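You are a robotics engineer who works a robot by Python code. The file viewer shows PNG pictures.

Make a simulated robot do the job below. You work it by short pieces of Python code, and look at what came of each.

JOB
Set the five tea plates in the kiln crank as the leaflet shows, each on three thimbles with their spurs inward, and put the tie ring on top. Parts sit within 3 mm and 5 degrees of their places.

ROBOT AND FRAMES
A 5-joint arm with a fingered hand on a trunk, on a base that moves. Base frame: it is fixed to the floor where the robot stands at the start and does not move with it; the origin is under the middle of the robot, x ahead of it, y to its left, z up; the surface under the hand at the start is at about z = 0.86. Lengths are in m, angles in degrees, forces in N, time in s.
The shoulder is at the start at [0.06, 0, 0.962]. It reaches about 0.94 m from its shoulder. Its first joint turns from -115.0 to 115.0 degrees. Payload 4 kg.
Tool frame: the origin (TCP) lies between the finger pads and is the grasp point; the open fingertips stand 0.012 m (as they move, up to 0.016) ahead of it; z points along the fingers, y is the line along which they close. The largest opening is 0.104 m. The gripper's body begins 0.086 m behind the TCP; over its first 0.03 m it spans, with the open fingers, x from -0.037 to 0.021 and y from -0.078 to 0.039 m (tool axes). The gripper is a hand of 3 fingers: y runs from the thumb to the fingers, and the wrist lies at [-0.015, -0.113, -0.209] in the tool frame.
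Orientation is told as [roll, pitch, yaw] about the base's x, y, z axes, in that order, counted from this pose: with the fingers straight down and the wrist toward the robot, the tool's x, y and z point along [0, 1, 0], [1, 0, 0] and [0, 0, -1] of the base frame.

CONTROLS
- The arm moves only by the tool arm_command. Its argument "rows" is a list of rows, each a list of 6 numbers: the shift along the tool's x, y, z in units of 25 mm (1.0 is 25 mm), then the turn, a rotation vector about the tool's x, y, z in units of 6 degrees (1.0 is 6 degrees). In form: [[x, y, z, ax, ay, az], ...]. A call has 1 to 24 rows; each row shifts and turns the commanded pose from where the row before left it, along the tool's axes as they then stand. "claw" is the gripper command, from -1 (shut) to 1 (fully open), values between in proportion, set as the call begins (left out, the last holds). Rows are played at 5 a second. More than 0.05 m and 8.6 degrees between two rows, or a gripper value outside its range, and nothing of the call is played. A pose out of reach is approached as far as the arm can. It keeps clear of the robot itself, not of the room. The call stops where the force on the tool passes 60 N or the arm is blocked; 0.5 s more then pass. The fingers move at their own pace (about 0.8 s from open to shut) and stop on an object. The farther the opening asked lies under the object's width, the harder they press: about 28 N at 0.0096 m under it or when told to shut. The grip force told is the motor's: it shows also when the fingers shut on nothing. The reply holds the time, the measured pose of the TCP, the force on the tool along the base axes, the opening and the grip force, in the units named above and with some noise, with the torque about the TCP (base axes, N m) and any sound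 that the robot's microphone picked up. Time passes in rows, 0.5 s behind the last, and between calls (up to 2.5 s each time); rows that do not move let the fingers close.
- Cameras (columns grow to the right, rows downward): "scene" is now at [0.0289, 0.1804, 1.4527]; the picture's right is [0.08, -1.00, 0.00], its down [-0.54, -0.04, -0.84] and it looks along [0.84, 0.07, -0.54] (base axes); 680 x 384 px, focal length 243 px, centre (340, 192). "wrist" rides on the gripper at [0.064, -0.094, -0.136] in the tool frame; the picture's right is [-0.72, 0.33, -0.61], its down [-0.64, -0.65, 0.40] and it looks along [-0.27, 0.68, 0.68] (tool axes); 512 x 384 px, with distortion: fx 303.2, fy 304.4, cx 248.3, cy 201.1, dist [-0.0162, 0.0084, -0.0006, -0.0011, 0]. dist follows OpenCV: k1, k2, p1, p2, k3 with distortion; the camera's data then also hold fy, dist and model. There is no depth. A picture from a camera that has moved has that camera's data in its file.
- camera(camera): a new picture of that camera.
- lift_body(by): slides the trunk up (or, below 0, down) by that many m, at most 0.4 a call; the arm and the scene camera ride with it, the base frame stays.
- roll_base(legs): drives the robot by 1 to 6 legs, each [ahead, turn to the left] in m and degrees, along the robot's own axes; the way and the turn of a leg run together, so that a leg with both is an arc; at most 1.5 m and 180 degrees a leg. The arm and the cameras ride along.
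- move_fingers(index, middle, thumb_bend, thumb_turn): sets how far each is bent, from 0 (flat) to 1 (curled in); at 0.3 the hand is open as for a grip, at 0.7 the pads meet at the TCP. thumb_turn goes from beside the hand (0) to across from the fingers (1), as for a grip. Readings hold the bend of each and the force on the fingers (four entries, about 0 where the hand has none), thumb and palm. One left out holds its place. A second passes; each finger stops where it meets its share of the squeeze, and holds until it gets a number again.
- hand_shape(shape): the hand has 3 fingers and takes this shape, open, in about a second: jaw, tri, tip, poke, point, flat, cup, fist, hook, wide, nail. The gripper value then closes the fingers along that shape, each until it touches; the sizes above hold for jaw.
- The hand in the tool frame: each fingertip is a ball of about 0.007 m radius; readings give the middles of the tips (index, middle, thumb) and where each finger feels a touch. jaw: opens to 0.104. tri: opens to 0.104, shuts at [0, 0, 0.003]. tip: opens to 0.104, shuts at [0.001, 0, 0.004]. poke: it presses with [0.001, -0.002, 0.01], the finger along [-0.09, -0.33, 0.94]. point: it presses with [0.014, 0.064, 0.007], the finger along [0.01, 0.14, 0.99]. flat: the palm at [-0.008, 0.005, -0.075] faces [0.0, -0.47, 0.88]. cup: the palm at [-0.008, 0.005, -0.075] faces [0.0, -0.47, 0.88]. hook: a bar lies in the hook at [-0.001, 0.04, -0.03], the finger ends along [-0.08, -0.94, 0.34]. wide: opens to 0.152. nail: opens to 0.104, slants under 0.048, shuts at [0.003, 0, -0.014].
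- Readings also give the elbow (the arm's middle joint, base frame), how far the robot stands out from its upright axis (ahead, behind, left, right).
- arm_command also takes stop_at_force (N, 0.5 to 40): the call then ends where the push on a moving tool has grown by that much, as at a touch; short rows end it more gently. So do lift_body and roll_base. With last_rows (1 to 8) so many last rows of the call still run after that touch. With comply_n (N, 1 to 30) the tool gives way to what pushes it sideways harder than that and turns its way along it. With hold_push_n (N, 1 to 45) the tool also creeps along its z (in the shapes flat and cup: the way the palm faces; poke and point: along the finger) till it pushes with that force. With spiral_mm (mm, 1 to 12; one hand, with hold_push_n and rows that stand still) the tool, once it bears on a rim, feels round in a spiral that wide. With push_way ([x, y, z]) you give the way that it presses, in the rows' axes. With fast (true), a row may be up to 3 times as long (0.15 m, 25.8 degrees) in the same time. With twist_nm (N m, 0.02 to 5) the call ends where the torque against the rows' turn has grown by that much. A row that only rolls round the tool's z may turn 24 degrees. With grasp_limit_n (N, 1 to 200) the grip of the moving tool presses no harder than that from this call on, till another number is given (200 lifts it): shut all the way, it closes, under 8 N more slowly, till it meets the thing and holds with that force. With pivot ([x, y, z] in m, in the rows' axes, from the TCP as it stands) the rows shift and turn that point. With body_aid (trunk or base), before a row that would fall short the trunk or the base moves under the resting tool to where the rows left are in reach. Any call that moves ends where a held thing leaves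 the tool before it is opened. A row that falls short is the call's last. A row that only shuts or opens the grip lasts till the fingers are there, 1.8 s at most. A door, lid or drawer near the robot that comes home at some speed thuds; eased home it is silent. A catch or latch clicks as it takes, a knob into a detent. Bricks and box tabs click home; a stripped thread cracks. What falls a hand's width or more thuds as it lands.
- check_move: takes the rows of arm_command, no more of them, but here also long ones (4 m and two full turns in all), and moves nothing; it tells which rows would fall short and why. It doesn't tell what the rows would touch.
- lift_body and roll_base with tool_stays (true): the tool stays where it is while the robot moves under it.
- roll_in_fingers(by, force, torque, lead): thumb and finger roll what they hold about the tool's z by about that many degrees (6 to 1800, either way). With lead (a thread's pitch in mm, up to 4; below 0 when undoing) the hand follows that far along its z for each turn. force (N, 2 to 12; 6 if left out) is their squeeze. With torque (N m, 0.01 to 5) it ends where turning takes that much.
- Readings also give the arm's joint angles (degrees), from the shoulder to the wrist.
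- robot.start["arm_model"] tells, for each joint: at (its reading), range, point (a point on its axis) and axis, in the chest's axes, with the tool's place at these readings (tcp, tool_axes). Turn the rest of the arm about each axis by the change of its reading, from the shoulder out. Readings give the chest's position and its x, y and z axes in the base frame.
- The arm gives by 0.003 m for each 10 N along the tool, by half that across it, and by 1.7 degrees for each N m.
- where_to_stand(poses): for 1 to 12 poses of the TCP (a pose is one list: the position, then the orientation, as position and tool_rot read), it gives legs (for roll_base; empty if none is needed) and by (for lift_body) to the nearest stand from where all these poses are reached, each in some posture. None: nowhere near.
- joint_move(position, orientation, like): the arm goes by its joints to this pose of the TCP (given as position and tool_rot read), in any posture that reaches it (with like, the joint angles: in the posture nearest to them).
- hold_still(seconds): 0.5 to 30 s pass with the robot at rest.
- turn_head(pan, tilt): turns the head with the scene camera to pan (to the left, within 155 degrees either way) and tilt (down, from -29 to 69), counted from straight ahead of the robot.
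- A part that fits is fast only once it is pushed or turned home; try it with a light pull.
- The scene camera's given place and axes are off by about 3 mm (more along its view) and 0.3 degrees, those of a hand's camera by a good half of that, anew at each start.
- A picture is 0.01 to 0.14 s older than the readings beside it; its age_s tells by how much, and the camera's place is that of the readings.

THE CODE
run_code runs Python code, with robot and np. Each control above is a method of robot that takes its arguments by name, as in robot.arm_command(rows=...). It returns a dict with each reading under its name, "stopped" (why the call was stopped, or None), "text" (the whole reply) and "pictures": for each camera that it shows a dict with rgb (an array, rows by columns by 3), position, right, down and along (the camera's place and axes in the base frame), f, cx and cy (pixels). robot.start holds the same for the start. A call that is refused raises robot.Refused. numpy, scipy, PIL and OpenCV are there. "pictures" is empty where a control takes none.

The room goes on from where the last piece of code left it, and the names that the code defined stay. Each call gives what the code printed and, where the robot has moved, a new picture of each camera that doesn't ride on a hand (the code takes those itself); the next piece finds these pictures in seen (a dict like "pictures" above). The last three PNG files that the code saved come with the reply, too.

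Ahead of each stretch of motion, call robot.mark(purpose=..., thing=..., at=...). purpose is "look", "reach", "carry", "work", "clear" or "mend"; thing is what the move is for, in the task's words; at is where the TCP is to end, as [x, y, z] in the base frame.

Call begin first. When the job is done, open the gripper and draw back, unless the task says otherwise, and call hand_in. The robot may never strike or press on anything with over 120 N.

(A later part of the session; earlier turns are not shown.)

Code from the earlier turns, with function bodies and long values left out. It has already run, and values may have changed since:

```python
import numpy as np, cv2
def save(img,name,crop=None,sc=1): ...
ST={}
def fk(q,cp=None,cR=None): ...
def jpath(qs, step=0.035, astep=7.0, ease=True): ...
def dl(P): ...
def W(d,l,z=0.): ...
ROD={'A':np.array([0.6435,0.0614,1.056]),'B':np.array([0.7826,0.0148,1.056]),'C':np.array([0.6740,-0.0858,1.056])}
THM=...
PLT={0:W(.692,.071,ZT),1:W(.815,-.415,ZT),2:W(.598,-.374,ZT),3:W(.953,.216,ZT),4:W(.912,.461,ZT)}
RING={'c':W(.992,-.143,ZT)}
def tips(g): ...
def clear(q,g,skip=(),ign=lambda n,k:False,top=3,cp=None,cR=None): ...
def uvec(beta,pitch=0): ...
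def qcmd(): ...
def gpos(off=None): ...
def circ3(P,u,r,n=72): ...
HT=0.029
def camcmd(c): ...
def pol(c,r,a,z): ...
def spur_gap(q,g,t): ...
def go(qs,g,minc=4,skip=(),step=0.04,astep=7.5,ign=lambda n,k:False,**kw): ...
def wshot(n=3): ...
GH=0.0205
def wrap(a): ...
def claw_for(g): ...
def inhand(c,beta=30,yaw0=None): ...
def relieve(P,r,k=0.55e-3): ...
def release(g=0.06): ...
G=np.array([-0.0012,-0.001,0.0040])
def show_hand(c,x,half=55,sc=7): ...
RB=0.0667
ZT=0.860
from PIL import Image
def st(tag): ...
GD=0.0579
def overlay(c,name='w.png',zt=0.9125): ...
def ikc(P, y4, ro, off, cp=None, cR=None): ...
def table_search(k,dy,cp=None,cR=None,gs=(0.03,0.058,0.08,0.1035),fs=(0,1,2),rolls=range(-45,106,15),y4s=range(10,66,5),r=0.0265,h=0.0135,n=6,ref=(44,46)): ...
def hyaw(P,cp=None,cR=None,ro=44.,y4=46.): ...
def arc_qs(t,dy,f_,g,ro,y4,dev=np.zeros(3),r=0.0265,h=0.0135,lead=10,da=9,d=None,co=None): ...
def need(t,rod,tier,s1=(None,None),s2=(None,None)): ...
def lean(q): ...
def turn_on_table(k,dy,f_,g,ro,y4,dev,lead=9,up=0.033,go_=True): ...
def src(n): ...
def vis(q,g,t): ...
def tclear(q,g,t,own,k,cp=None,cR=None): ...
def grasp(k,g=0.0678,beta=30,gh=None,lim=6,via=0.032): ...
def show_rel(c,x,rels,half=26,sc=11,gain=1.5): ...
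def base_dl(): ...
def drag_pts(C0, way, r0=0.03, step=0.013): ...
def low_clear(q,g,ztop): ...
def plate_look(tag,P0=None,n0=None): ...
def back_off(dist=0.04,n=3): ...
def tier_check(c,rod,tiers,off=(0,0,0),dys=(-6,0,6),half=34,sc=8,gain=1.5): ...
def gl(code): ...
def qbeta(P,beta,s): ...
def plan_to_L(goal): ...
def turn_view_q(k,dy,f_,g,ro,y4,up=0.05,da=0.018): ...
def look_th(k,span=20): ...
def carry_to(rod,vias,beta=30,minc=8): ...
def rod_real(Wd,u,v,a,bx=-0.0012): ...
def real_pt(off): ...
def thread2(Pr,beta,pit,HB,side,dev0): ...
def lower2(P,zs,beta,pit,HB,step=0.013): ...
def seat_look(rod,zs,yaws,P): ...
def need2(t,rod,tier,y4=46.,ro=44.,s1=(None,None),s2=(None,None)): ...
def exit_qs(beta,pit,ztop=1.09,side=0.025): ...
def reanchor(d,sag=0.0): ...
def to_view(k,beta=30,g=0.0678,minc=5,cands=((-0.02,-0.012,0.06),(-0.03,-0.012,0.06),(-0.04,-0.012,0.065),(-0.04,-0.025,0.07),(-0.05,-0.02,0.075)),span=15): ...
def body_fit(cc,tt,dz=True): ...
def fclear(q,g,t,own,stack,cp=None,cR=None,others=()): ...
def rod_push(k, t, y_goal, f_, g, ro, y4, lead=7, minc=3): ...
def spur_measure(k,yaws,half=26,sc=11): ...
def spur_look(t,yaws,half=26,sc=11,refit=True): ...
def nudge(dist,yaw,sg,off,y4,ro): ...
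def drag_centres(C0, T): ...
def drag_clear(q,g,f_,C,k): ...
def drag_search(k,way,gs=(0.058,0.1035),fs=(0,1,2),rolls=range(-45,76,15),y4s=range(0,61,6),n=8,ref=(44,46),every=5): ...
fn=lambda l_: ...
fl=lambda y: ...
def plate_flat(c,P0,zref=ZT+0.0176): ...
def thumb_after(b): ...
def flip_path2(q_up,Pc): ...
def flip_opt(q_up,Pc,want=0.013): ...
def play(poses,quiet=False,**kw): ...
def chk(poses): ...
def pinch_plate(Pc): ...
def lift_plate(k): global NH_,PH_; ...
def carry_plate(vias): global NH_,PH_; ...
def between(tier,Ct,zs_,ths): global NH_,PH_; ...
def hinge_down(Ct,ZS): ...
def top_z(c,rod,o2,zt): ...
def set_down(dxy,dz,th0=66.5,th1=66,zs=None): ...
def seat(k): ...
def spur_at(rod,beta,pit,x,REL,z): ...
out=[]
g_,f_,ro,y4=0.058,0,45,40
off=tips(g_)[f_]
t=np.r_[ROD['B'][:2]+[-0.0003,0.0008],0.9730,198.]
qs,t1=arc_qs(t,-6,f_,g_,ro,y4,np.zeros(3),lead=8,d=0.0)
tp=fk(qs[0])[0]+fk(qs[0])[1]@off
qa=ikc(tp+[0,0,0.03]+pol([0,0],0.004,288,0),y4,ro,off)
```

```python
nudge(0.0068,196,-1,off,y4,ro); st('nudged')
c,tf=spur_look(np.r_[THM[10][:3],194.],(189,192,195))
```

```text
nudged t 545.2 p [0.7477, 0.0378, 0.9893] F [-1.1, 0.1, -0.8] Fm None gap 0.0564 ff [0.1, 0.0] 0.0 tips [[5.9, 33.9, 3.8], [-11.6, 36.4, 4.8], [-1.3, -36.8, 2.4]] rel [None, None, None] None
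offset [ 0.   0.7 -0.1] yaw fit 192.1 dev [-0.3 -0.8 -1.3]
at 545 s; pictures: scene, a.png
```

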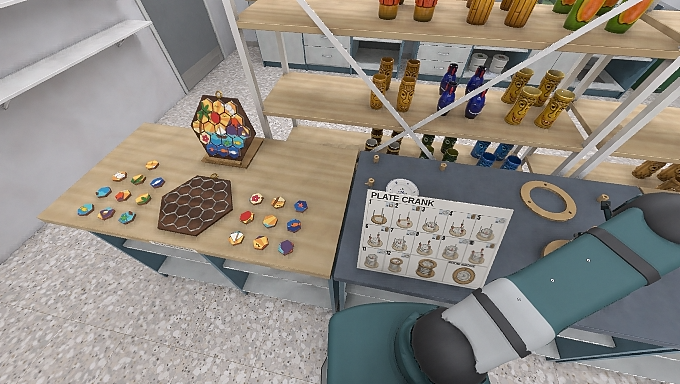

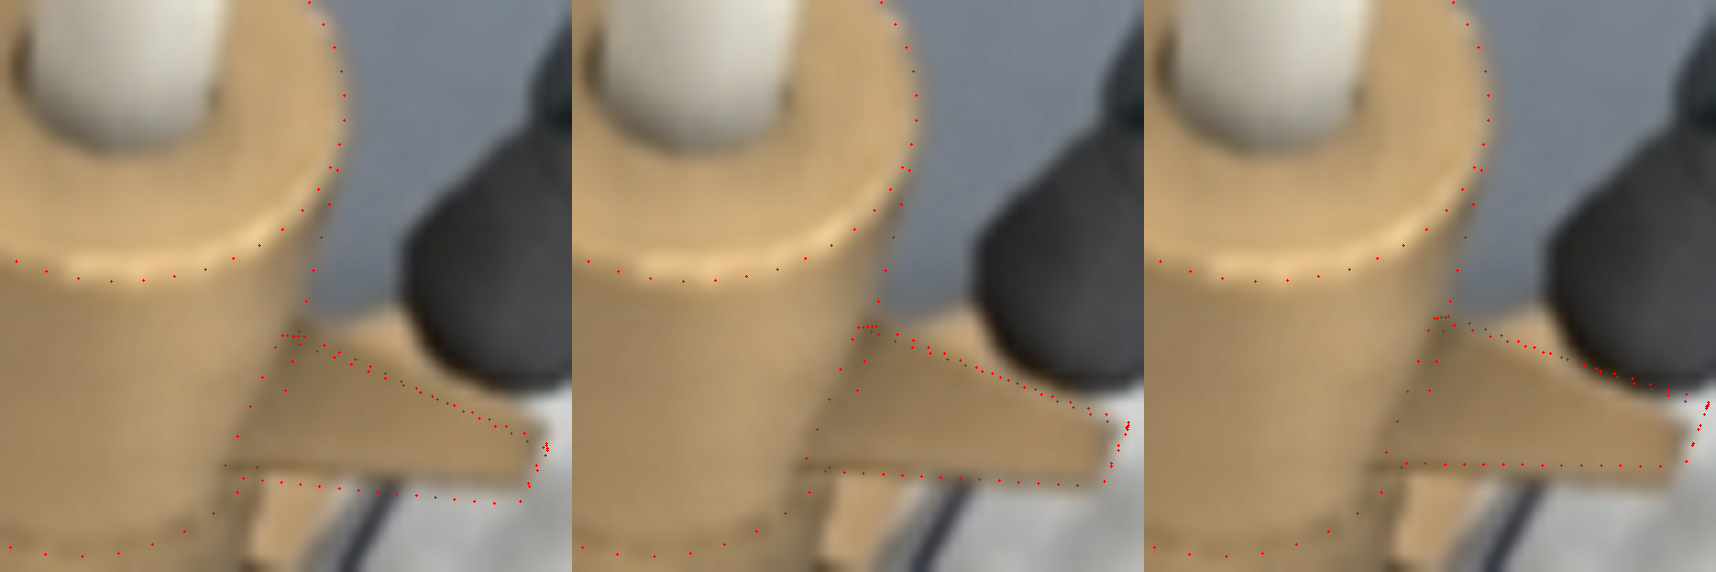

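```python
THM[10]=np.r_[ROD['B'][:2],0.9730,192.]
o=table_search(12,-34,n=8)
for (cl,g2,fn,ro2,y42,_) in o[:8]:
    qv=turn_view_q(12,-34,'imt'.index(fn),g2,ro2,y42); print(g2,fn,ro2,y42,vis(qv,g2,THM[12]),clear(qv,g2))
```

```text
12 -34 94 found
   (15.0, 0.058, 't', 45, 55, ('own', 't0'))
   (15.0, 0.058, 't', 45, 60, ('own', 't0'))
   (12.6, 0.058, 't', 30, 55, ('shelf', 'm1'))
   (15.0, 0.058, 't', 30, 60, ('own', 't0'))
   (15.0, 0.058, 't', 30, 65, ('own', 't0'))
   (12.9, 0.058, 't', 15, 60, ('shelf', 'm1'))
   (15.0, 0.058, 't', 15, 65, ('own', 't0'))
   (14.3, 0.058, 't', 0, 60, ('spur', 't1'))
0.058 t 45 55 (np.float64(1.0), array([156., 353.])) [(23.1, 'shelf', 'i0'), (36.8, 'th12', 't0'), (50.3, 'sp12', 't0')]
0.058 t 45 60 (np.float64(1.0), array([156., 363.])) [(23.4, 'shelf', 'i0'), (36.4, 'th12', 't0'), (50.4, 'sp12', 't0')]
0.058 t 30 55 (np.float64(1.0), array([138., 348.])) [(15.2, 'shelf', 'm1'), (35.5, 'th12', 't0'), (50.8, 'sp12', 't0')]
0.058 t 30 60 (np.float64(1.0), array([136., 358.])) [(17.1, 'shelf', 'm1'), (35.3, 'th12', 't0'), (50.9, 'sp12', 't0')]
0.058 t 30 65 (np.float64(0.97), array([134., 368.])) [(18.7, 'shelf', 'i0'), (35.0, 'th12', 't0'), (50.9, 'sp12', 't0')]
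0.058 t 15 60 (np.float64(1.0), array([120., 346.])) [(10.7, 'shelf', 'm1'), (34.2, 'th12', 't0'), (51.0, 'sp12', 't0')]
0.058 t 15 65 (np.float64(1.0), array([116., 354.])) [(13.9, 'shelf', 'm1'), (34.1, 'th12', 't0'), (50.9, 'sp12', 't0')]
0.058 t 0 60 (np.float64(1.0), array([108., 328.])) [(7.7, 'shelf', 'm1'), (33.1, 'th12', 't0'), (50.8, 'sp12', 't0')]
at 545 s; pictures: none, as the robot has not moved
```

```python
tp=gpos(off); back=pol([0,0],0.004,282,0)
q1=ikc(tp+back+[0,0,0.003],y4,ro,off); q2=ikc(tp+back*1.3+[-0.003,0,0.03],y4,ro,off); q3=ikc(tp+back+[-0.012,0,0.085],43,45,off)
qv=turn_view_q(12,-34,2,0.058,45,55,up=0.046); print(vis(qv,0.058,THM[12]))
vias=[ikc(W(0.88,0.08,1.14),46,45,G),ikc(W(1.0,0.42,1.06),50,45,G)]
robot.mark(purpose='reach',thing='thimble',at=list(map(float,THM[12][:3]+[0,0,0.0135])))
play([fk(q1)],quiet=True)
go([q2,q3]+vias+[qv],0.058,minc=2,quiet=True); st('view')
c,t=look_th(12)
```

```text
(np.float64(1.0), array([155., 350.]))
clear [(3.3, 'sp10', 'i0'), (4.2, 'th10', 'i0'), (10.7, 'pl3', 'm0'), (13.2, 'rodB', 'i0')]
view t 551.9 p [0.9544, 0.766, 0.9266] F [-0.2, -0.4, -1.2] Fm None gap 0.0564 ff [0.1, 0.1] 0.1 tips [[5.9, 33.9, 3.8], [-11.6, 36.4, 4.8], [-1.3, -36.8, 2.4]] rel [None, None, None] None
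seen [  0.9469   0.8128   0.86   179.7912] had [  0.9454   0.8108   0.86   179.9481] dev [-0.7 -0.7  0.1]
at 552 s; pictures: scene, a.png
```

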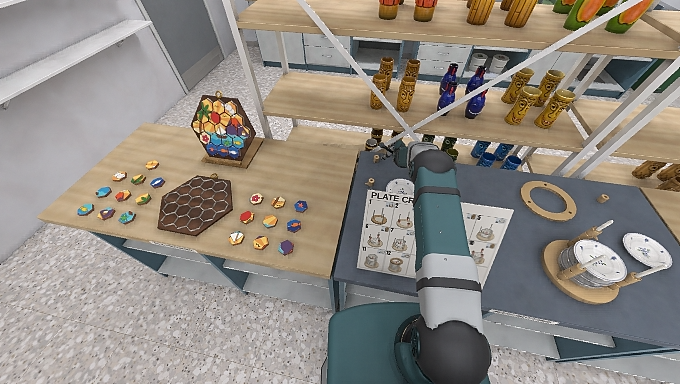

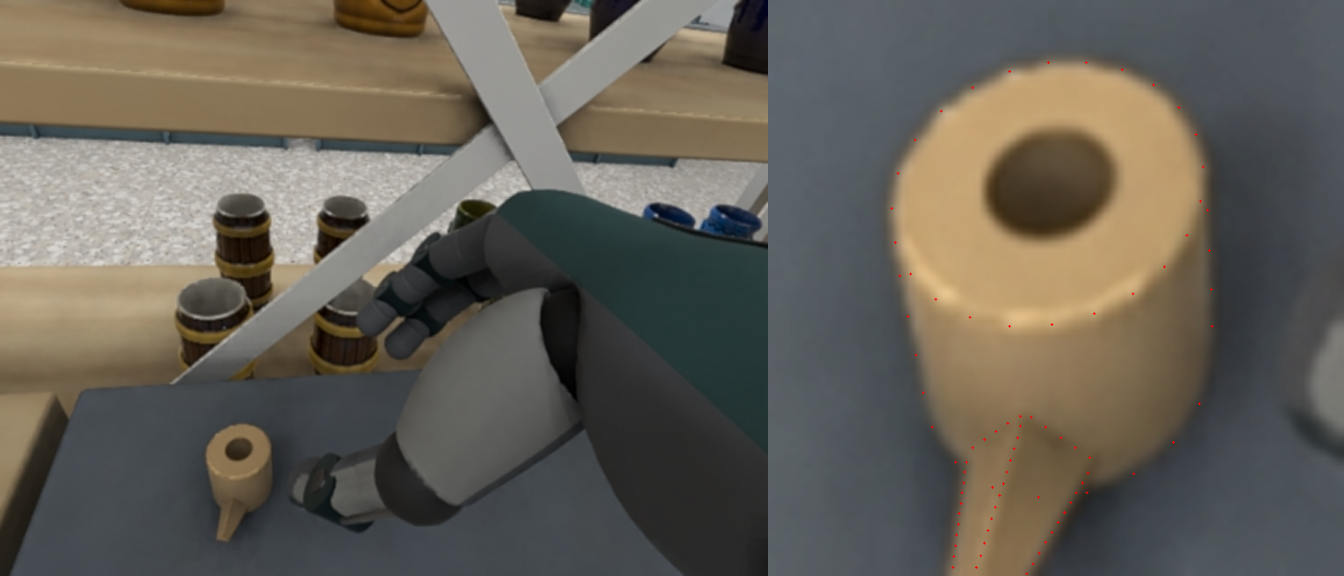

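```python
THM[12]=t; reanchor(c['dev']*1e-3,-0.0015)
n_=need(THM[12],'C',4); print(n_)
turn_on_table(12,n_+0.3,2,0.058,45,55,np.array([0,0,-0.0015]))
c=to_view(12,30,0.064); print(THM[12], need(THM[12],'C',4))
```

```text
-33.32686469451795
contact offsets 20.6 20.6
arc clear (np.float64(0.014991765169068643), 'own', 't0') (np.float64(0.015022675009965998), 'own', 't0')
[(3.2, 'th12', 't0'), (4.0, 'sp12', 't0'), (8.0, 'table', 't0'), (11.5, 'shelf', 'i0')]
turned t 555.2 p [0.9554, 0.8124, 0.9117] F [0.1, 0.1, 0.6] Fm None gap 0.0564 ff [0.0, 0.0] 0.1 tips [[5.9, 33.9, 3.8], [-11.6, 36.4, 4.8], [-1.3, -36.8, 2.4]] rel [None, None, None] None
view -0.02 -0.012 0.06 (np.float64(1.0), array([184., 296.]))
clear [(9.3, 'shelf', 'i0'), (17.7, 'th12', 't0'), (27.5, 'sp12', 't0'), (40.7, 'table', 't0')]
seen [  0.9484   0.8199   0.86   143.809 ] had [  0.9485   0.8183   0.86   146.7643] dev [ 0.5  0.2 -2.5]
[  0.94836623   0.81994882   0.86       143.80896257] 3.0876309317993673
at 556 s; pictures: scene, a.png
```

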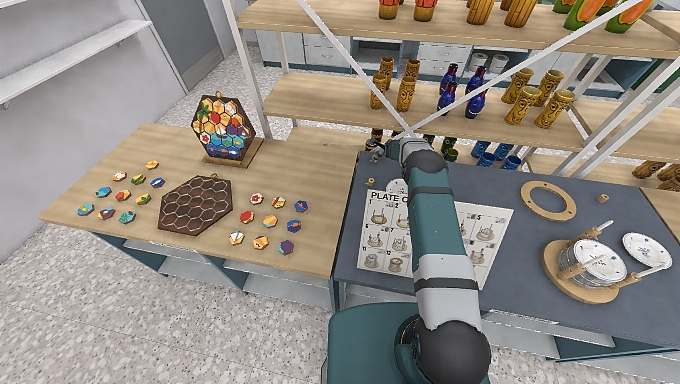

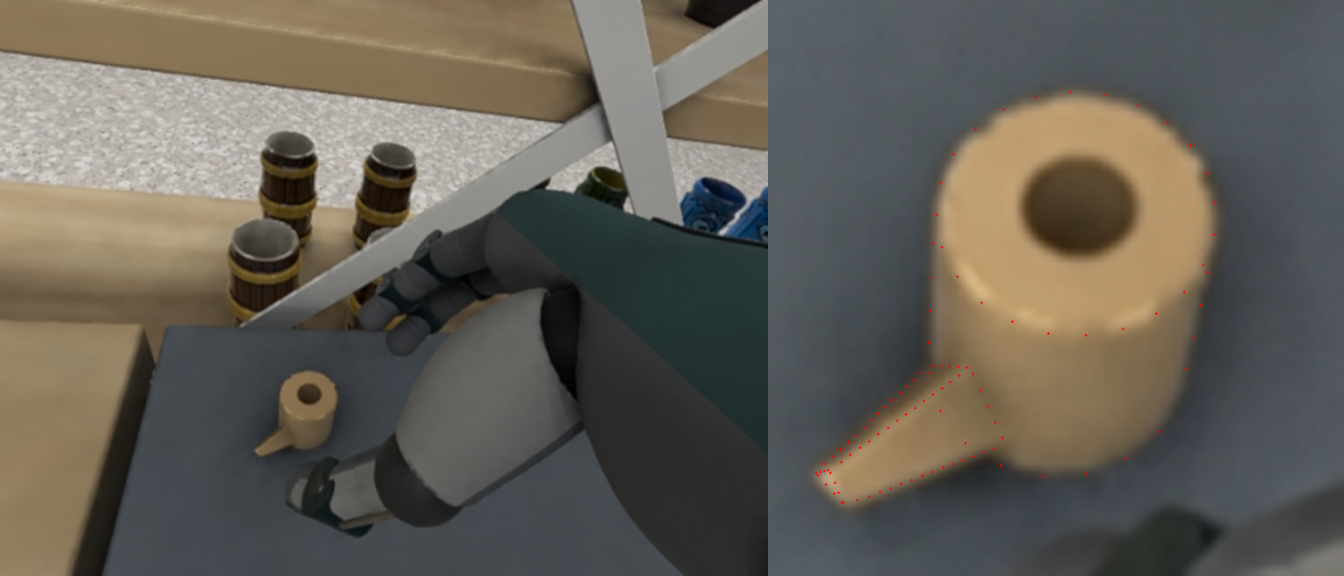

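```python
REL,cg=grasp(12,0.064,30,GH,lim=7); print('REL',REL)
Wd=wshot(); x=inhand(Wd,30)
Image.fromarray(np.hstack([cv2.resize(show_hand(Wd,x),(572,572)),show_rel(Wd,x,(REL-3,REL+3))])).save('a.png')
print('C yaw would be',wrap(REL+hyaw(np.r_[ROD['C'][:2],seat('C')+GH]))%360, seat('C'))
```

```text
clear [(8.2, 'table', 'm0'), (10.2, 'sp12', 't0'), (12.4, 'shelf', 'i1'), (16.6, 'th12', 't0')]
at grasp [  0.949    0.8195   0.86   143.4967] [ 0.5 -1.1 -1.9]
before closing: x -0.0 y 0.0 up 10.5 [49, 40, 40] [30.5  2.8]
t 559.6 p [0.949, 0.8184, 0.8832] rot [30.1, 0.0, -12.4] F [-1.1, -0.7, -0.1] gap 0.0174 grip 7.1 stop None
closed t 559.6 p [0.949, 0.8184, 0.8832] F [-1.1, -0.7, -0.1] Fm [0.01, -0.26, 0.22] gap 0.0174 ff [3.8, 2.7] 6.6 tips [[6.5, 16.0, 4.0], [-11.7, 13.9, 4.3], [0.5, -19.2, 2.8]] rel [[-2.6, -3.3, 0.8], [2.9, -3.3, 0.9], [1.0, 4.8, 1.5]] None
REL 155.75387147508513
in hand: x 0.7 y 1.0 up 10.5 [54, 40, 30] tilt [30.1  4. ]
C yaw would be 68.38389834116339 0.9734999999999999
at 560 s; pictures: scene, a.png
```

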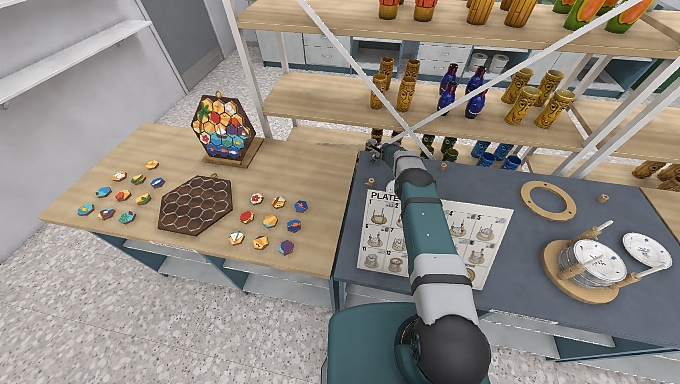

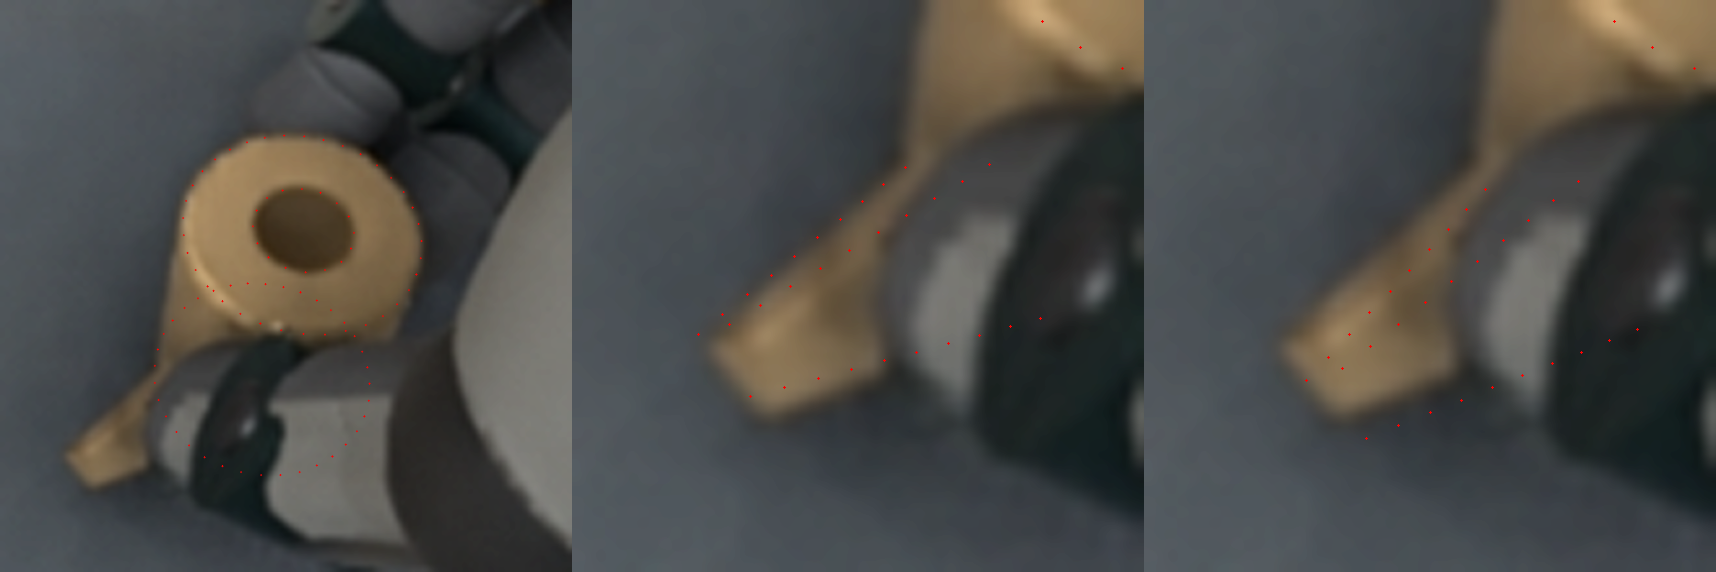

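```python
THM.pop(12)
Wd,a,b,x=carry_to('C',[W(1.0,0.44,1.04),W(0.85,0.07,1.135)])
Image.fromarray(show_rel(Wd,x,(REL-3,REL,REL+3))).save('b.png')
```

```text
clear [(8.4, 'table', 'm0'), (21.3, 'shelf', 'i2'), (36.9, 'leaflet', 'fore'), (50.5, 'rodC', 'm0')]
t 566.3 p [0.6325, -0.078, 1.109] rot [30.2, -0.2, -89.5] F [1.0, 0.2, -0.5] gap 0.0172 grip 7.1 stop None
view t 566.3 p [0.6325, -0.078, 1.109] F [1.0, 0.2, -0.5] Fm None gap 0.0172 ff [4.5, 1.4] 5.9 tips [[6.5, 16.0, 4.0], [-10.8, 12.9, 4.5], [0.5, -19.2, 2.8]] rel [[-0.4, -4.1, -0.4], [2.5, -3.9, 1.1], [0.1, 6.2, 1.0]] None
in hand: x 1.5 y 0.6 up 10.5 [61, 40, 29] tilt [24.8  3.7]
  centre y by thumb 0.3
tip predicted [175.33 277.01] (150, 252, 16) dev [ 0.5  2.8 -3. ]
at 566 s; pictures: scene, a.png, b.png
```

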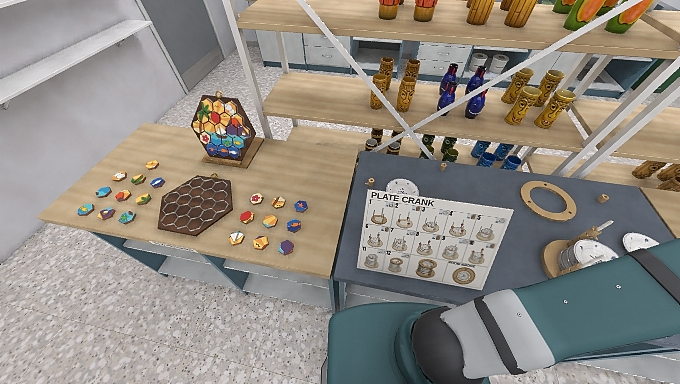

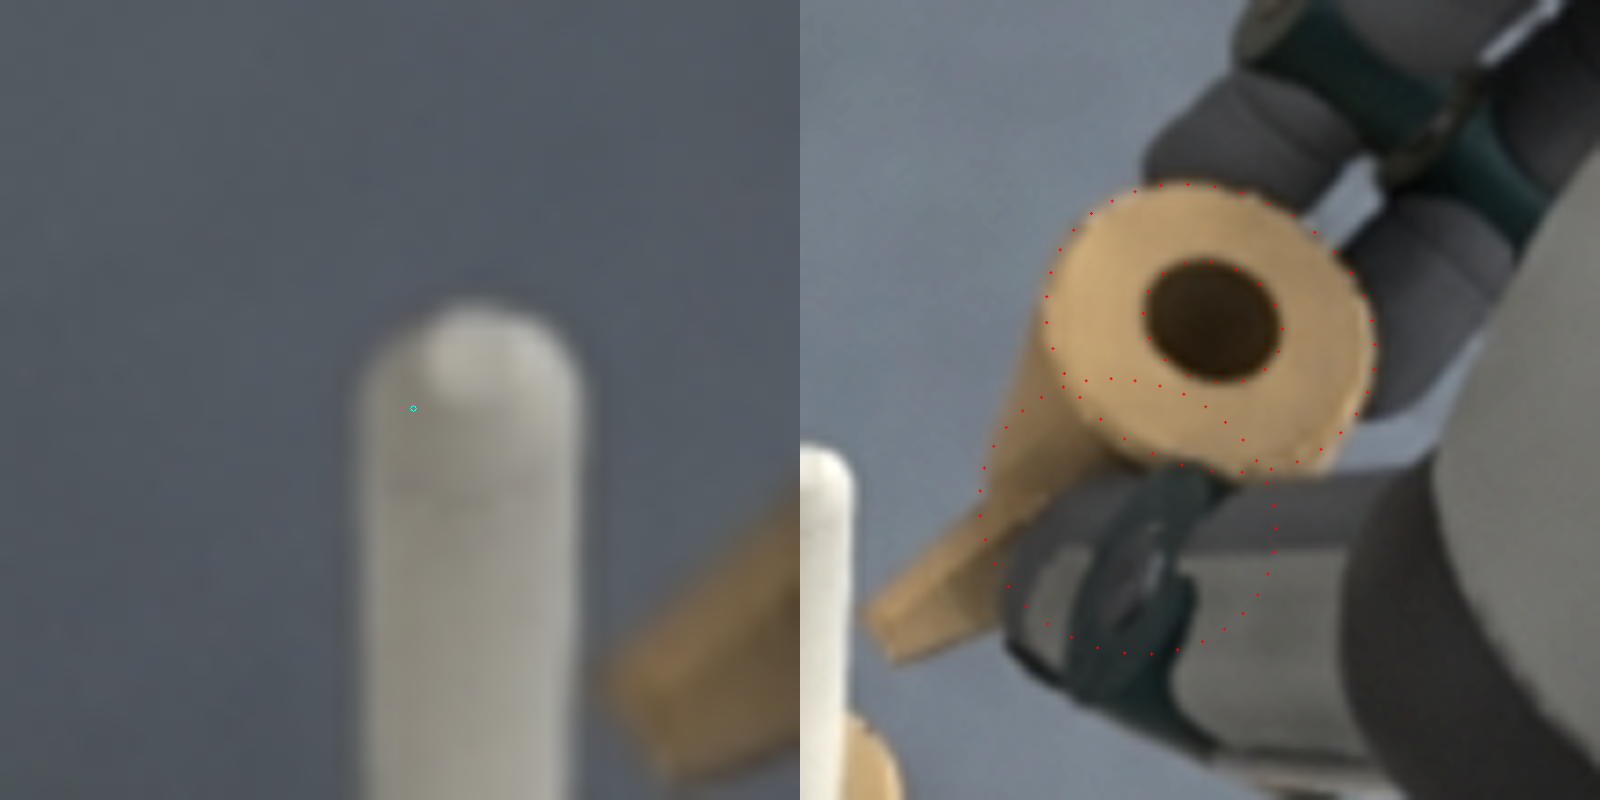

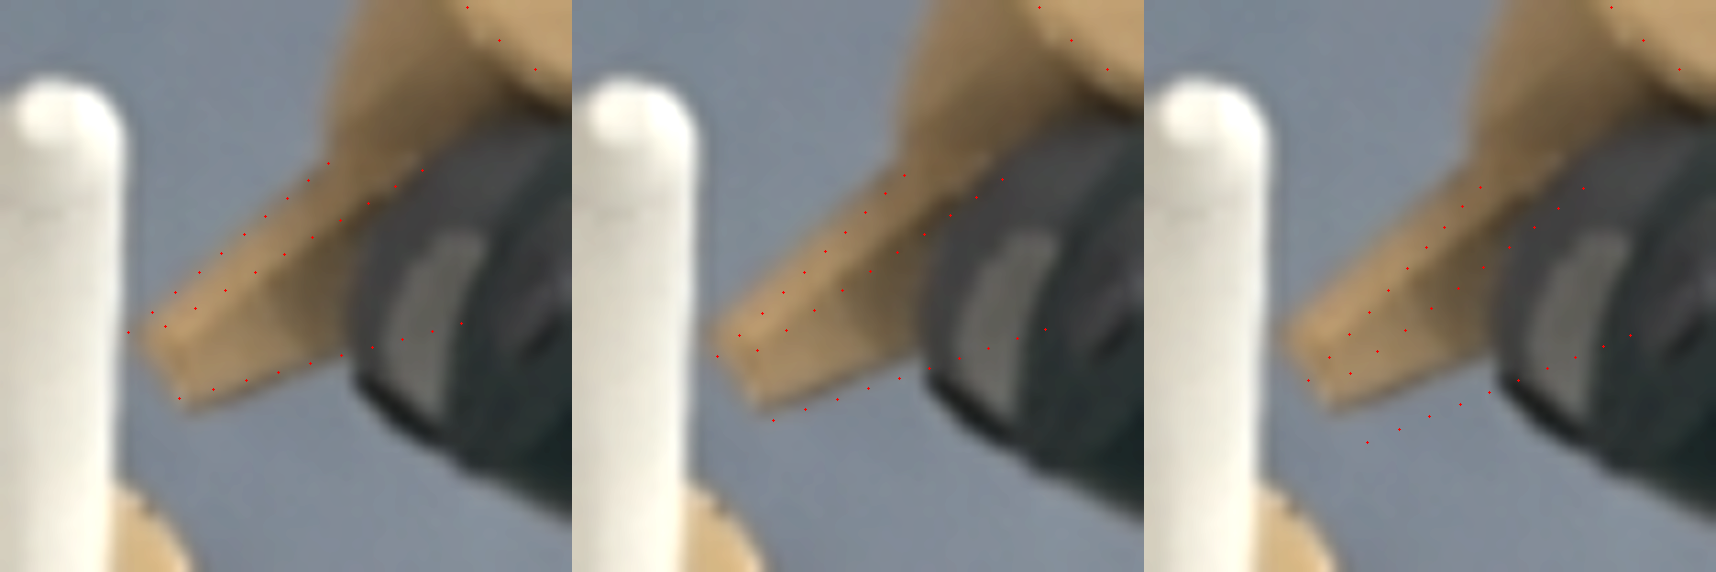

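```python
u_,v_=150+472/16-0.5,252+352/16-0.5
Pr=rod_real(Wd,u_,v_,a,0.0); print(Pr,(Pr-ROD['C'])*1e3)
BETA,PIT=25.5,0.4; HB=x[:3]+HT*uvec(BETA,PIT)
print(spur_at('C',BETA,PIT,x,154.2,0.9735))
Pr=0.7*Pr+0.3*ROD['C']; reanchor(ST['p']-ST['cmd'][0],-0.001)
robot.mark(purpose='carry',thing='thimble',at=[float(Pr[0]),float(Pr[1]),float(seat('C')+GH)])
P,r=thread2(Pr,BETA,PIT,HB,-0.02*a,np.zeros(3)); st('on tip')
Wd2=wshot(); x2=inhand(Wd2,26); Image.fromarray(np.hstack([cv2.resize(show_hand(Wd2,x2),(572,572)),show_rel(Wd2,x2,(152,156))])).save('a.png')
```

```text
[ 0.67247769 -0.08301308  1.056     ] [ 0.27769456 -0.21308269  0.        ]
(np.float64(71.0), array([76.8, 56.5, 76.9,  2.3, 38.1]))
error above the tip [-0.9 -1.8 -2.1]
t 569.9 p [0.6699, -0.0846, 1.047] rot [25.8, -0.6, -83.3] F [1.3, 1.6, 0.6] gap 0.019 grip 7.2 stop None
[0.19, 1.44, 0.11] real [ 0.6729 -0.0839  1.0243]
on tip t 569.9 p [0.6699, -0.0846, 1.047] F [1.3, 1.6, 0.6] Fm [0.19, 1.44, 0.11] gap 0.019 ff [4.2, 1.3] 6.5 tips [[6.5, 16.0, 4.0], [-10.9, 13.2, 4.2], [1.2, -20.5, 2.8]] rel [[-0.9, -4.3, -0.4], [4.0, -4.4, 1.6], [-0.2, 6.2, 0.8]] None
in hand: x 2.6 y 0.7 up 9.8 [53, 40, 31] tilt [25.2  2.2]
at 570 s; pictures: scene, a.png
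```

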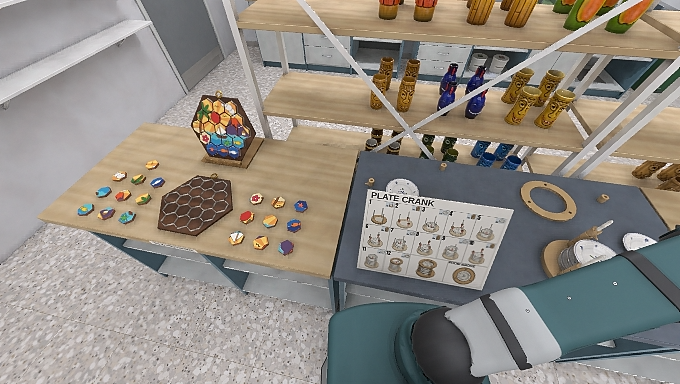

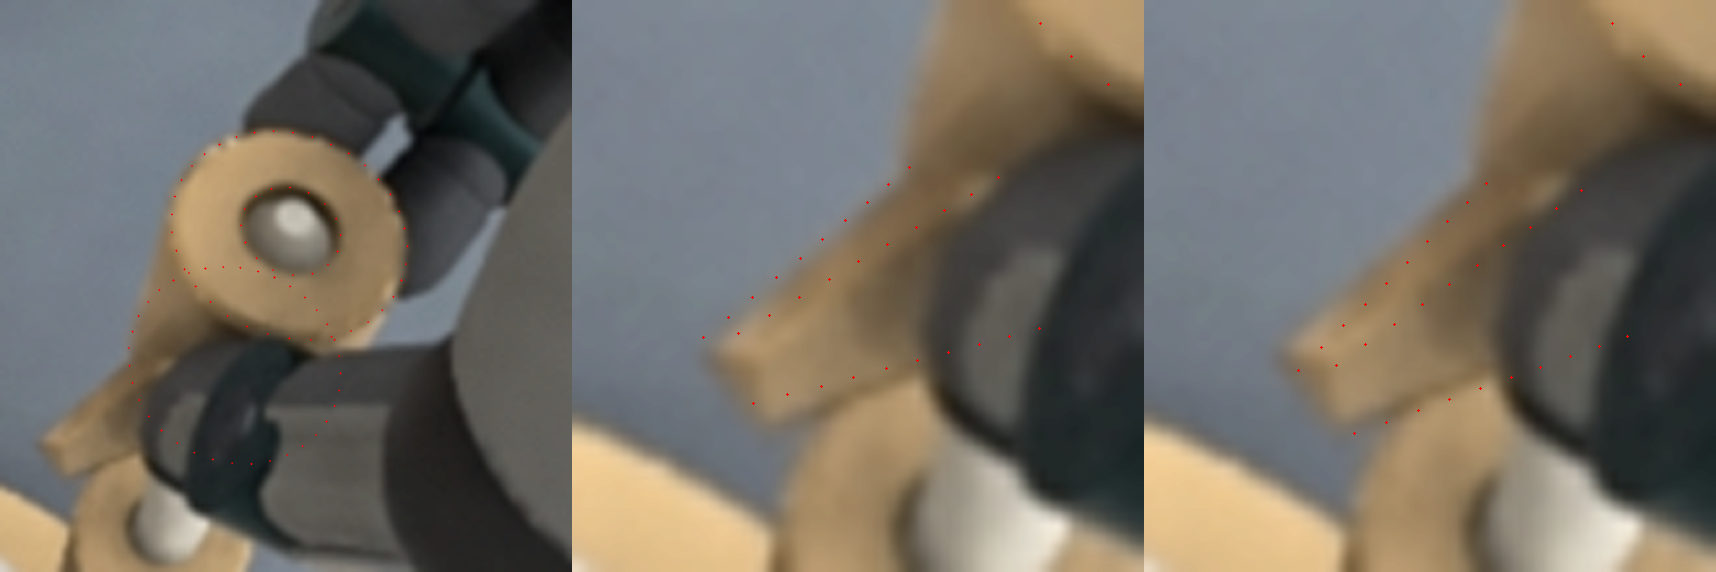

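```python
P=relieve(P,r); zs=seat('C')
r=lower2(P,zs,BETA,PIT,HB); st('seated')
c,tf=spur_look(np.r_[ROD['C'][:2],0.973,72.],(68,72,76))
```

```text
t 572.9 p [0.6706, -0.084, 0.9964] rot [25.8, -0.6, -83.3] F [-0.6, -0.3, 1.2] gap 0.016 grip 7.0 stop stopped in row 5: the force on the tool changed by as much as was asked; the commanded pose now lies on the row's line, as far along as the tool got
bottom at [ 0.6732 -0.0806  0.9737] [ 0.6736 -0.0833  0.9737] seat 0.9734999999999999
seated t 572.9 p [0.6706, -0.084, 0.9964] F [-0.6, -0.3, 1.2] Fm None gap 0.016 ff [5.2, 2.0] 6.4 tips [[6.5, 16.0, 4.0], [-10.9, 13.2, 4.2], [-0.2, -19.2, 4.2]] rel [[-1.3, -4.2, 0.9], [3.1, -5.1, 2.3], [1.1, 5.5, 0.6]] stopped in row 5: the force on the tool changed by as much as was asked; the commanded pose now lies on the row's line, as far along as the tool got
offset [ 1.4 -0.2  0.1] yaw fit 70.4 dev [ 0.2 -2.7 -0. ]
at 573 s; pictures: scene, a.png
```

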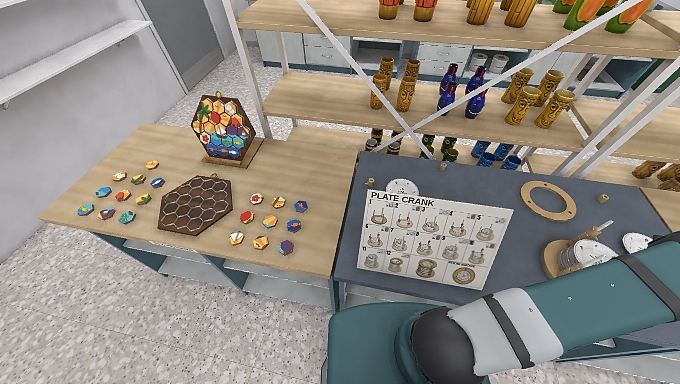

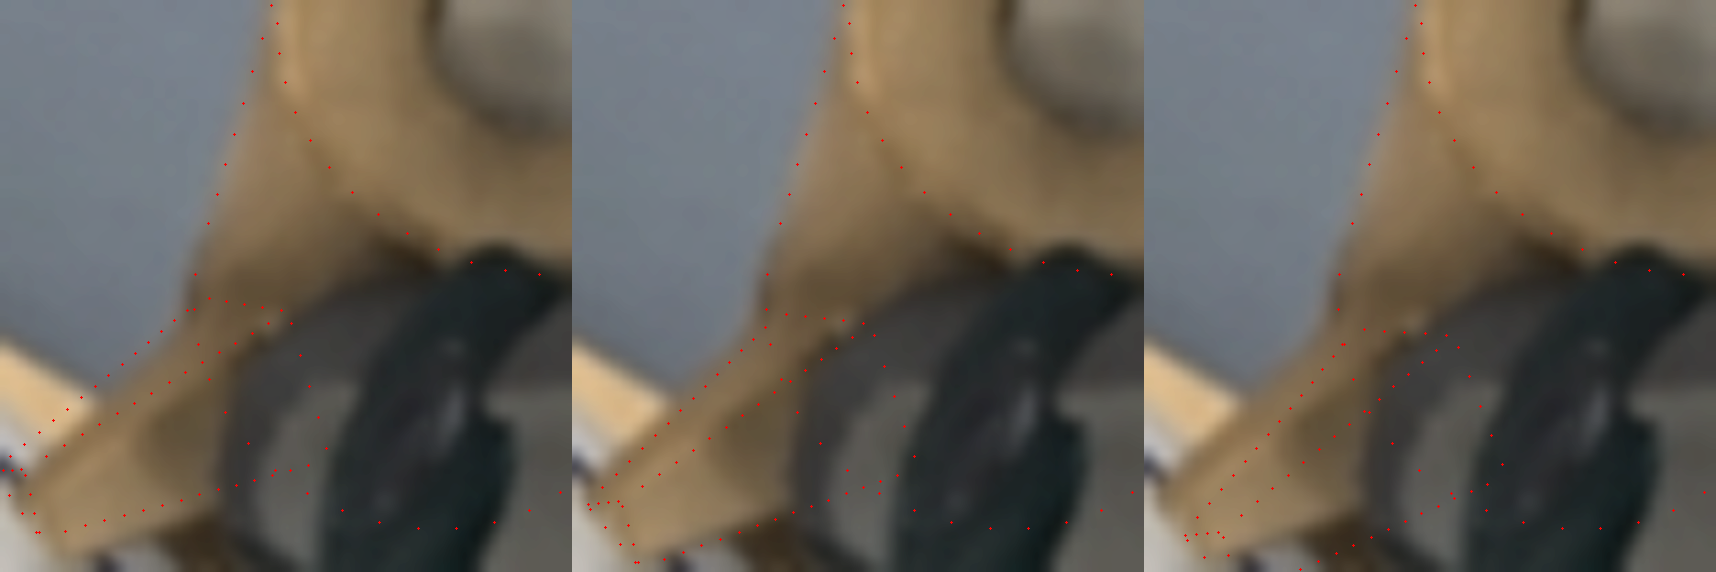

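```python
THM[12]=np.r_[ROD['C'][:2],0.973,71.]
robot.mark(purpose='clear',thing='thimble',at=list(map(float,gpos()+[0,0,0.1])))
release(GD); c,tf=spur_look(THM[12],(68,72,76))
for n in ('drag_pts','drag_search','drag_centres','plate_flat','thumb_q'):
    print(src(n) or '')
```

```text
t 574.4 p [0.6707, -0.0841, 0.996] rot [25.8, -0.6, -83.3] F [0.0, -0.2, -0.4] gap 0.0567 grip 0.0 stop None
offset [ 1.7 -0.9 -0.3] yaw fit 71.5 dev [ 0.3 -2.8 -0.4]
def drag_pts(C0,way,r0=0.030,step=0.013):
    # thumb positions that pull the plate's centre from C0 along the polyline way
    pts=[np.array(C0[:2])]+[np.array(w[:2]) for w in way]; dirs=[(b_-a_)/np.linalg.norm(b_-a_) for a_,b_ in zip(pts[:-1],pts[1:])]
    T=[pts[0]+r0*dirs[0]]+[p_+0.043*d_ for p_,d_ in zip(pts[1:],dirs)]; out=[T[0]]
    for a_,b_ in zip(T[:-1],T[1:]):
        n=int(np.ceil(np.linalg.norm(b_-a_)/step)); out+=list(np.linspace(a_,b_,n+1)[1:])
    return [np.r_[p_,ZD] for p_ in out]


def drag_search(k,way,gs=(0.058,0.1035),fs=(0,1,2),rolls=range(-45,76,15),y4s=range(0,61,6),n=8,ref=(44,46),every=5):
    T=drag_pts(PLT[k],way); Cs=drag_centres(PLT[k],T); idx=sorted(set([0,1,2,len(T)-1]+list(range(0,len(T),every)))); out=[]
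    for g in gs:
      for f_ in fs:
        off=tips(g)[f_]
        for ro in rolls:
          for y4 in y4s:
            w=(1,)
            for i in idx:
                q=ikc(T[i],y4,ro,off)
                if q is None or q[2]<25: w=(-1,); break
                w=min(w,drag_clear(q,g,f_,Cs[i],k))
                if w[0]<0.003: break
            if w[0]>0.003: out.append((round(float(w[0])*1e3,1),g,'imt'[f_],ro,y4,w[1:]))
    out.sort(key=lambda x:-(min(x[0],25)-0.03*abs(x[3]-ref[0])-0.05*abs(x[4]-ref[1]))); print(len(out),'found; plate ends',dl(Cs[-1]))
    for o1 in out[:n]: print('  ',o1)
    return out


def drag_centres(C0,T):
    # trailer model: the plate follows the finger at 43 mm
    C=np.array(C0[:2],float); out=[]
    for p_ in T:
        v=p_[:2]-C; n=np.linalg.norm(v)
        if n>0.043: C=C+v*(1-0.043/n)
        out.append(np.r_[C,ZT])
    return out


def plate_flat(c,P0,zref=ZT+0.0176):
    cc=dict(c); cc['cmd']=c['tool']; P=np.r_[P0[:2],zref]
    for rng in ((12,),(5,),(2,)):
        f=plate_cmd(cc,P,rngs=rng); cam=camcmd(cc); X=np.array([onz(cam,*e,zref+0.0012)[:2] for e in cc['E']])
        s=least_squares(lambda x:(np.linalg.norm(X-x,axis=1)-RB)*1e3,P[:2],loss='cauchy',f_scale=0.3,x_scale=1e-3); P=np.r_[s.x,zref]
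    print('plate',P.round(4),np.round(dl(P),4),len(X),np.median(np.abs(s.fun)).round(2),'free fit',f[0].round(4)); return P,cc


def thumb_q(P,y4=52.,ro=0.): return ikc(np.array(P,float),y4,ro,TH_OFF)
at 574 s; pictures: scene, a.png
```

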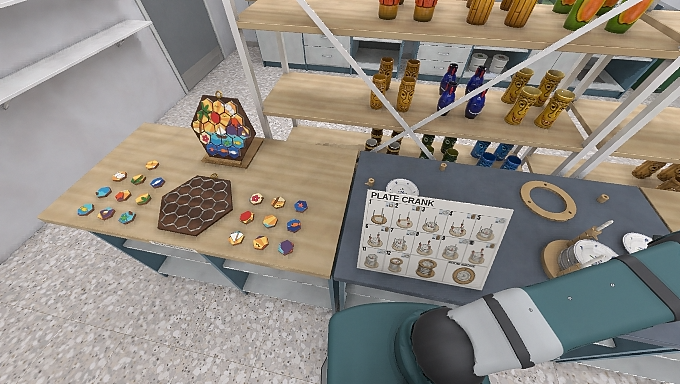

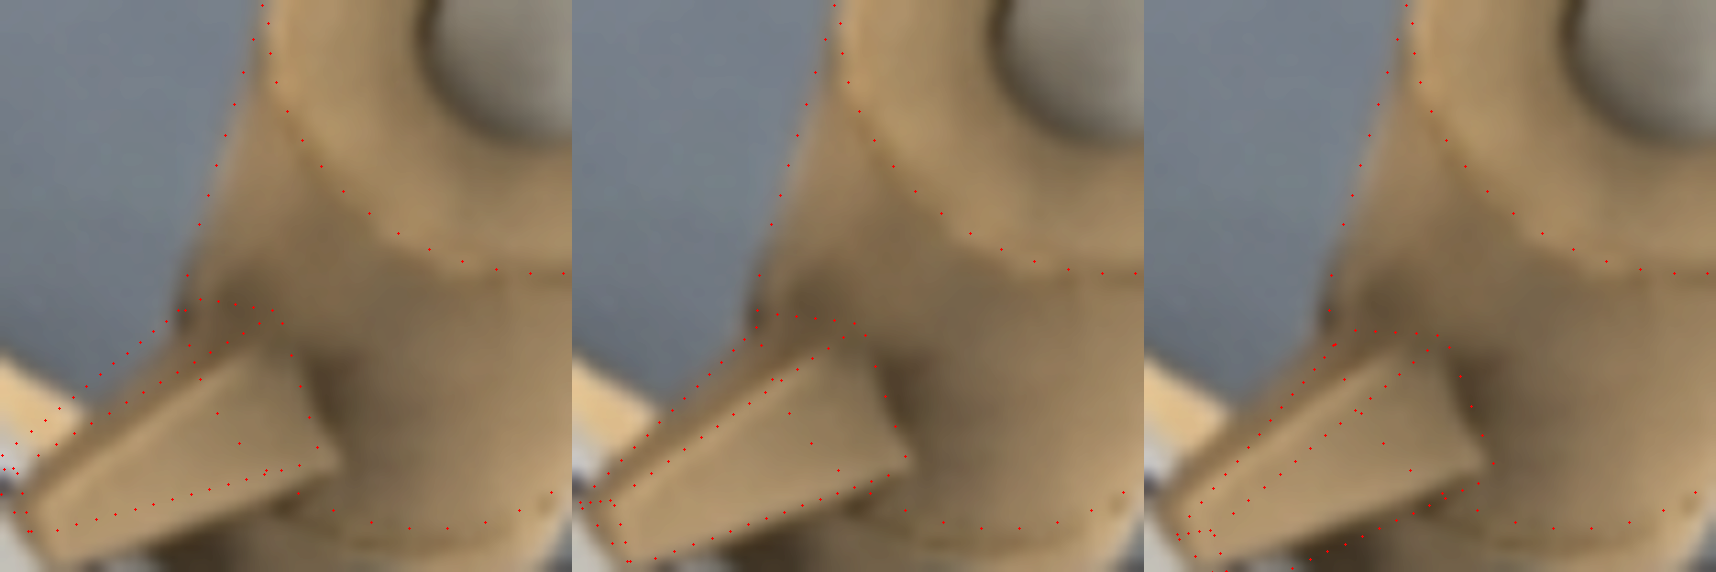

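```python
THM[12][3]=72.
way=[W(0.945,0.22),W(0.865,0.09)]
o=drag_search(4,way)
T=drag_pts(PLT[4],way); Cs=drag_centres(PLT[4],T)
for k_ in (7,13,14): print(k_,dl(THM[k_][:3]),min(np.linalg.norm(c_[:2]-THM[k_][:2]) for c_ in Cs)-0.07)
print('ring',min(np.linalg.norm(c_[:2]-RING['c'][:2]) for c_ in Cs)-0.07-0.108)
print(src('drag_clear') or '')
```

```text
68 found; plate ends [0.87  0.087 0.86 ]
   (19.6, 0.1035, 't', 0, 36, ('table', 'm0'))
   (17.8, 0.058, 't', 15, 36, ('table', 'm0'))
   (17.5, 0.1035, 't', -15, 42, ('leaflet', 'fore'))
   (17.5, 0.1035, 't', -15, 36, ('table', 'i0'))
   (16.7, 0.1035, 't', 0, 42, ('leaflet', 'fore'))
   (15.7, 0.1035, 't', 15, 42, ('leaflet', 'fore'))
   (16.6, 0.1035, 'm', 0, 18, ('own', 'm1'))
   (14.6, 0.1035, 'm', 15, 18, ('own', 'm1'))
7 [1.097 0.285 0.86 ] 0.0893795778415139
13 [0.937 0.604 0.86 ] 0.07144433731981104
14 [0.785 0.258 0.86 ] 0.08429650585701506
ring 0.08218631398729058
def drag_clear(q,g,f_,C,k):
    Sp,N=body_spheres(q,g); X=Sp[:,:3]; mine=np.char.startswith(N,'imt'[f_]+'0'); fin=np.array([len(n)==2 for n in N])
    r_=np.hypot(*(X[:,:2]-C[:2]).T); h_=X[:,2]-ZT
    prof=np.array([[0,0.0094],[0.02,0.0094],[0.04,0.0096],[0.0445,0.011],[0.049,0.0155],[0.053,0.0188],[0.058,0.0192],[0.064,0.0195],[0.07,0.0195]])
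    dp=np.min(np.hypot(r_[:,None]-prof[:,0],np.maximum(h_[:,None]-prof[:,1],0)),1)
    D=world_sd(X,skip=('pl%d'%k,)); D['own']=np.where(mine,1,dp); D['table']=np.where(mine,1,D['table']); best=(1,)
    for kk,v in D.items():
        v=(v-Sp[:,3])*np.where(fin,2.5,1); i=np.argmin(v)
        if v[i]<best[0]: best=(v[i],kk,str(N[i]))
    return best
at 574 s; pictures: none, as the robot has not moved
```

```python
g_=0.1035; off=tips(g_)[2]; y4,ro=36,0
qs=exit_qs(BETA,PIT,1.11)
go(qs,GD,minc=6,quiet=True)
qv=ikc(T[0]+[0,0,0.065],y4,ro,off)
robot.mark(purpose='reach',thing='tea plate',at=list(map(float,fk(ikc(T[0],y4,ro,off))[0])))
go([ikc(W(0.83,0.06,1.14),45,35,G),ikc(W(0.98,0.33,1.04),40,12,G),qv],g_,minc=8,quiet=True,claw=1); st('view')
c=wshot(4); Pp,cc=plate_flat(c,PLT[4]); print(c['dev'])
cam=camcmd(cc); save(overlay(cam|{'rgb':c['rgb']},[circ3(np.r_[Pp[:2],ZT+0.0188],np.array([0,0,1.]),RB,60)]) if False else c['rgb'],'w.png',sc=2)
```

```text
clear [(10.7, 'sp12', 't0'), (13.3, 'th12', 'i0'), (16.9, 'rodC', 'i2'), (19.8, 'th9', 'm0')]
clear [(57.7, 'rodC', 'm0'), (59.8, 'pl4', 't0'), (72.9, 'table', 'm0'), (75.0, 'rodA', 't0')]
view t 580.6 p [0.8666, 0.6187, 0.9458] F [-0.6, 0.2, -0.2] Fm None gap 0.1026 ff [0.1, 0.0] 0.1 tips [[4.9, 58.0, 3.0], [-11.8, 59.5, 3.9], [0.5, -59.0, 1.5]] rel [None, None, None] None
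plate [0.802  0.648  0.8776] [0.918 0.47  0.878] 79 0.01 free fit [0.8034 0.6482 0.8763]
[ 0.75486859 -2.81241831  1.04773369]
at 581 s; pictures: scene, w.png
```

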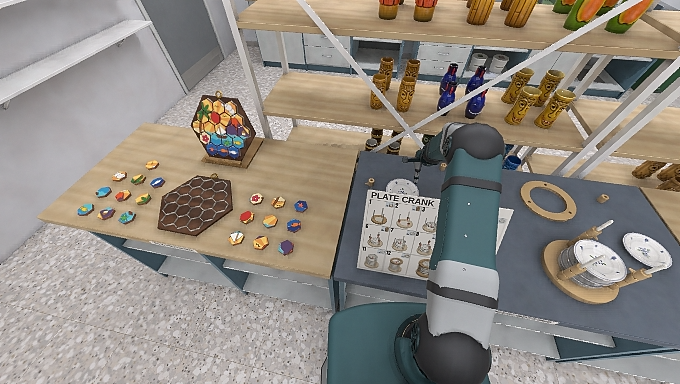

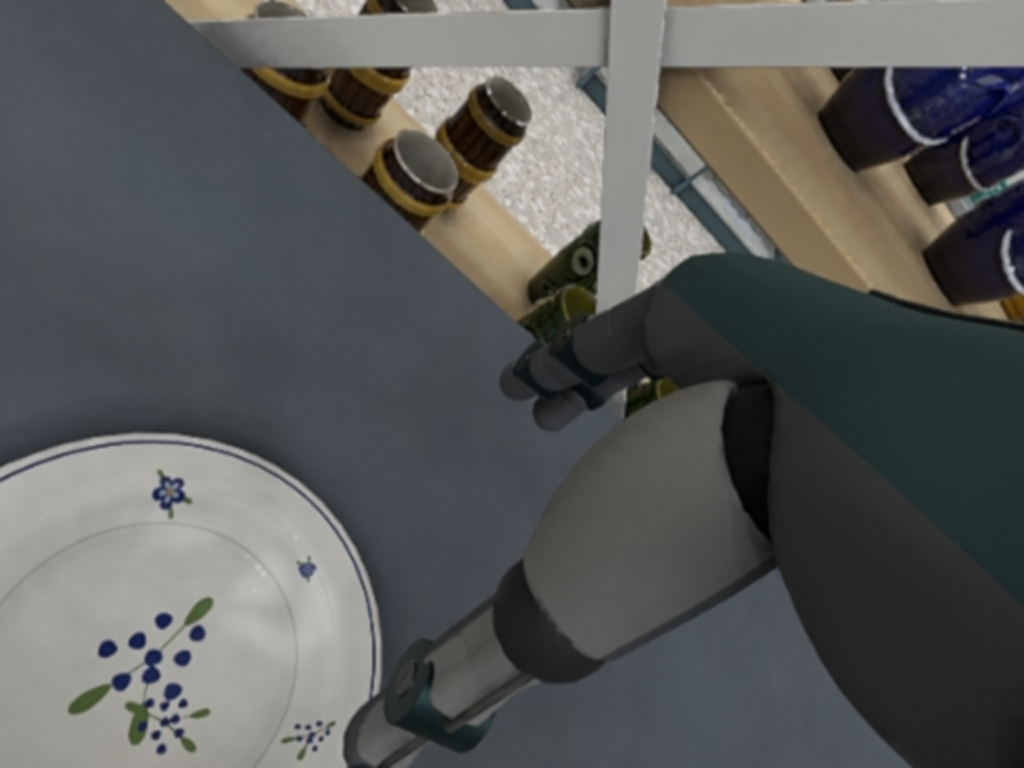

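```python
PLT[4]=np.r_[Pp[:2],ZT]; reanchor(ST['p']-ST['cmd'][0],-0.001)
T=[p_+[0,0,0.001] for p_ in drag_pts(PLT[4],way)]; Cs=drag_centres(PLT[4],T)
Q=[ikc(p_,y4,ro,off) for p_ in T]; print(len(Q),min(drag_clear(q,g_,2,c_,4) for q,c_ in zip(Q,Cs)))
robot.mark(purpose='carry',thing='tea plate',at=list(map(float,fk(Q[-1])[0])))
r=play(jpath([qcmd(),ikc(T[0]+[0,0,0.025],y4,ro,off),ikc(T[0]+[0,0,0.006],y4,ro,off)],step=0.02),quiet=True)
e=real_pt(off)-gpos(off); print('err',(e*1e3).round(1)); reanchor(np.r_[0,0,e[2]*0.8])
r=play([fk(q) for q in Q[:12]]); st('leg 1'); print(real_pt(off)-T[11])
```

```text
35 (np.float64(0.02215695483377191), 'table', 'm0')
err [-0.7  1.4 -1.8]
t 585.0 p [0.9122, 0.4868, 0.881] rot [0.1, 1.3, -1.7] F [-0.2, 1.1, 2.5] gap 0.1017 grip 0.0 stop None
leg 1 t 585.0 p [0.9122, 0.4868, 0.881] F [-0.2, 1.1, 2.5] Fm None gap 0.1017 ff [0.0, 0.0] 2.4 tips [[4.9, 58.0, 3.0], [-11.8, 59.5, 3.9], [-0.2, -60.3, 0.7]] rel [None, None, [-2.9, 2.2, 6.1]] None
[-8.73531627e-04  1.05258947e-03 -6.53960366e-05]
at 585 s; pictures: scene
```

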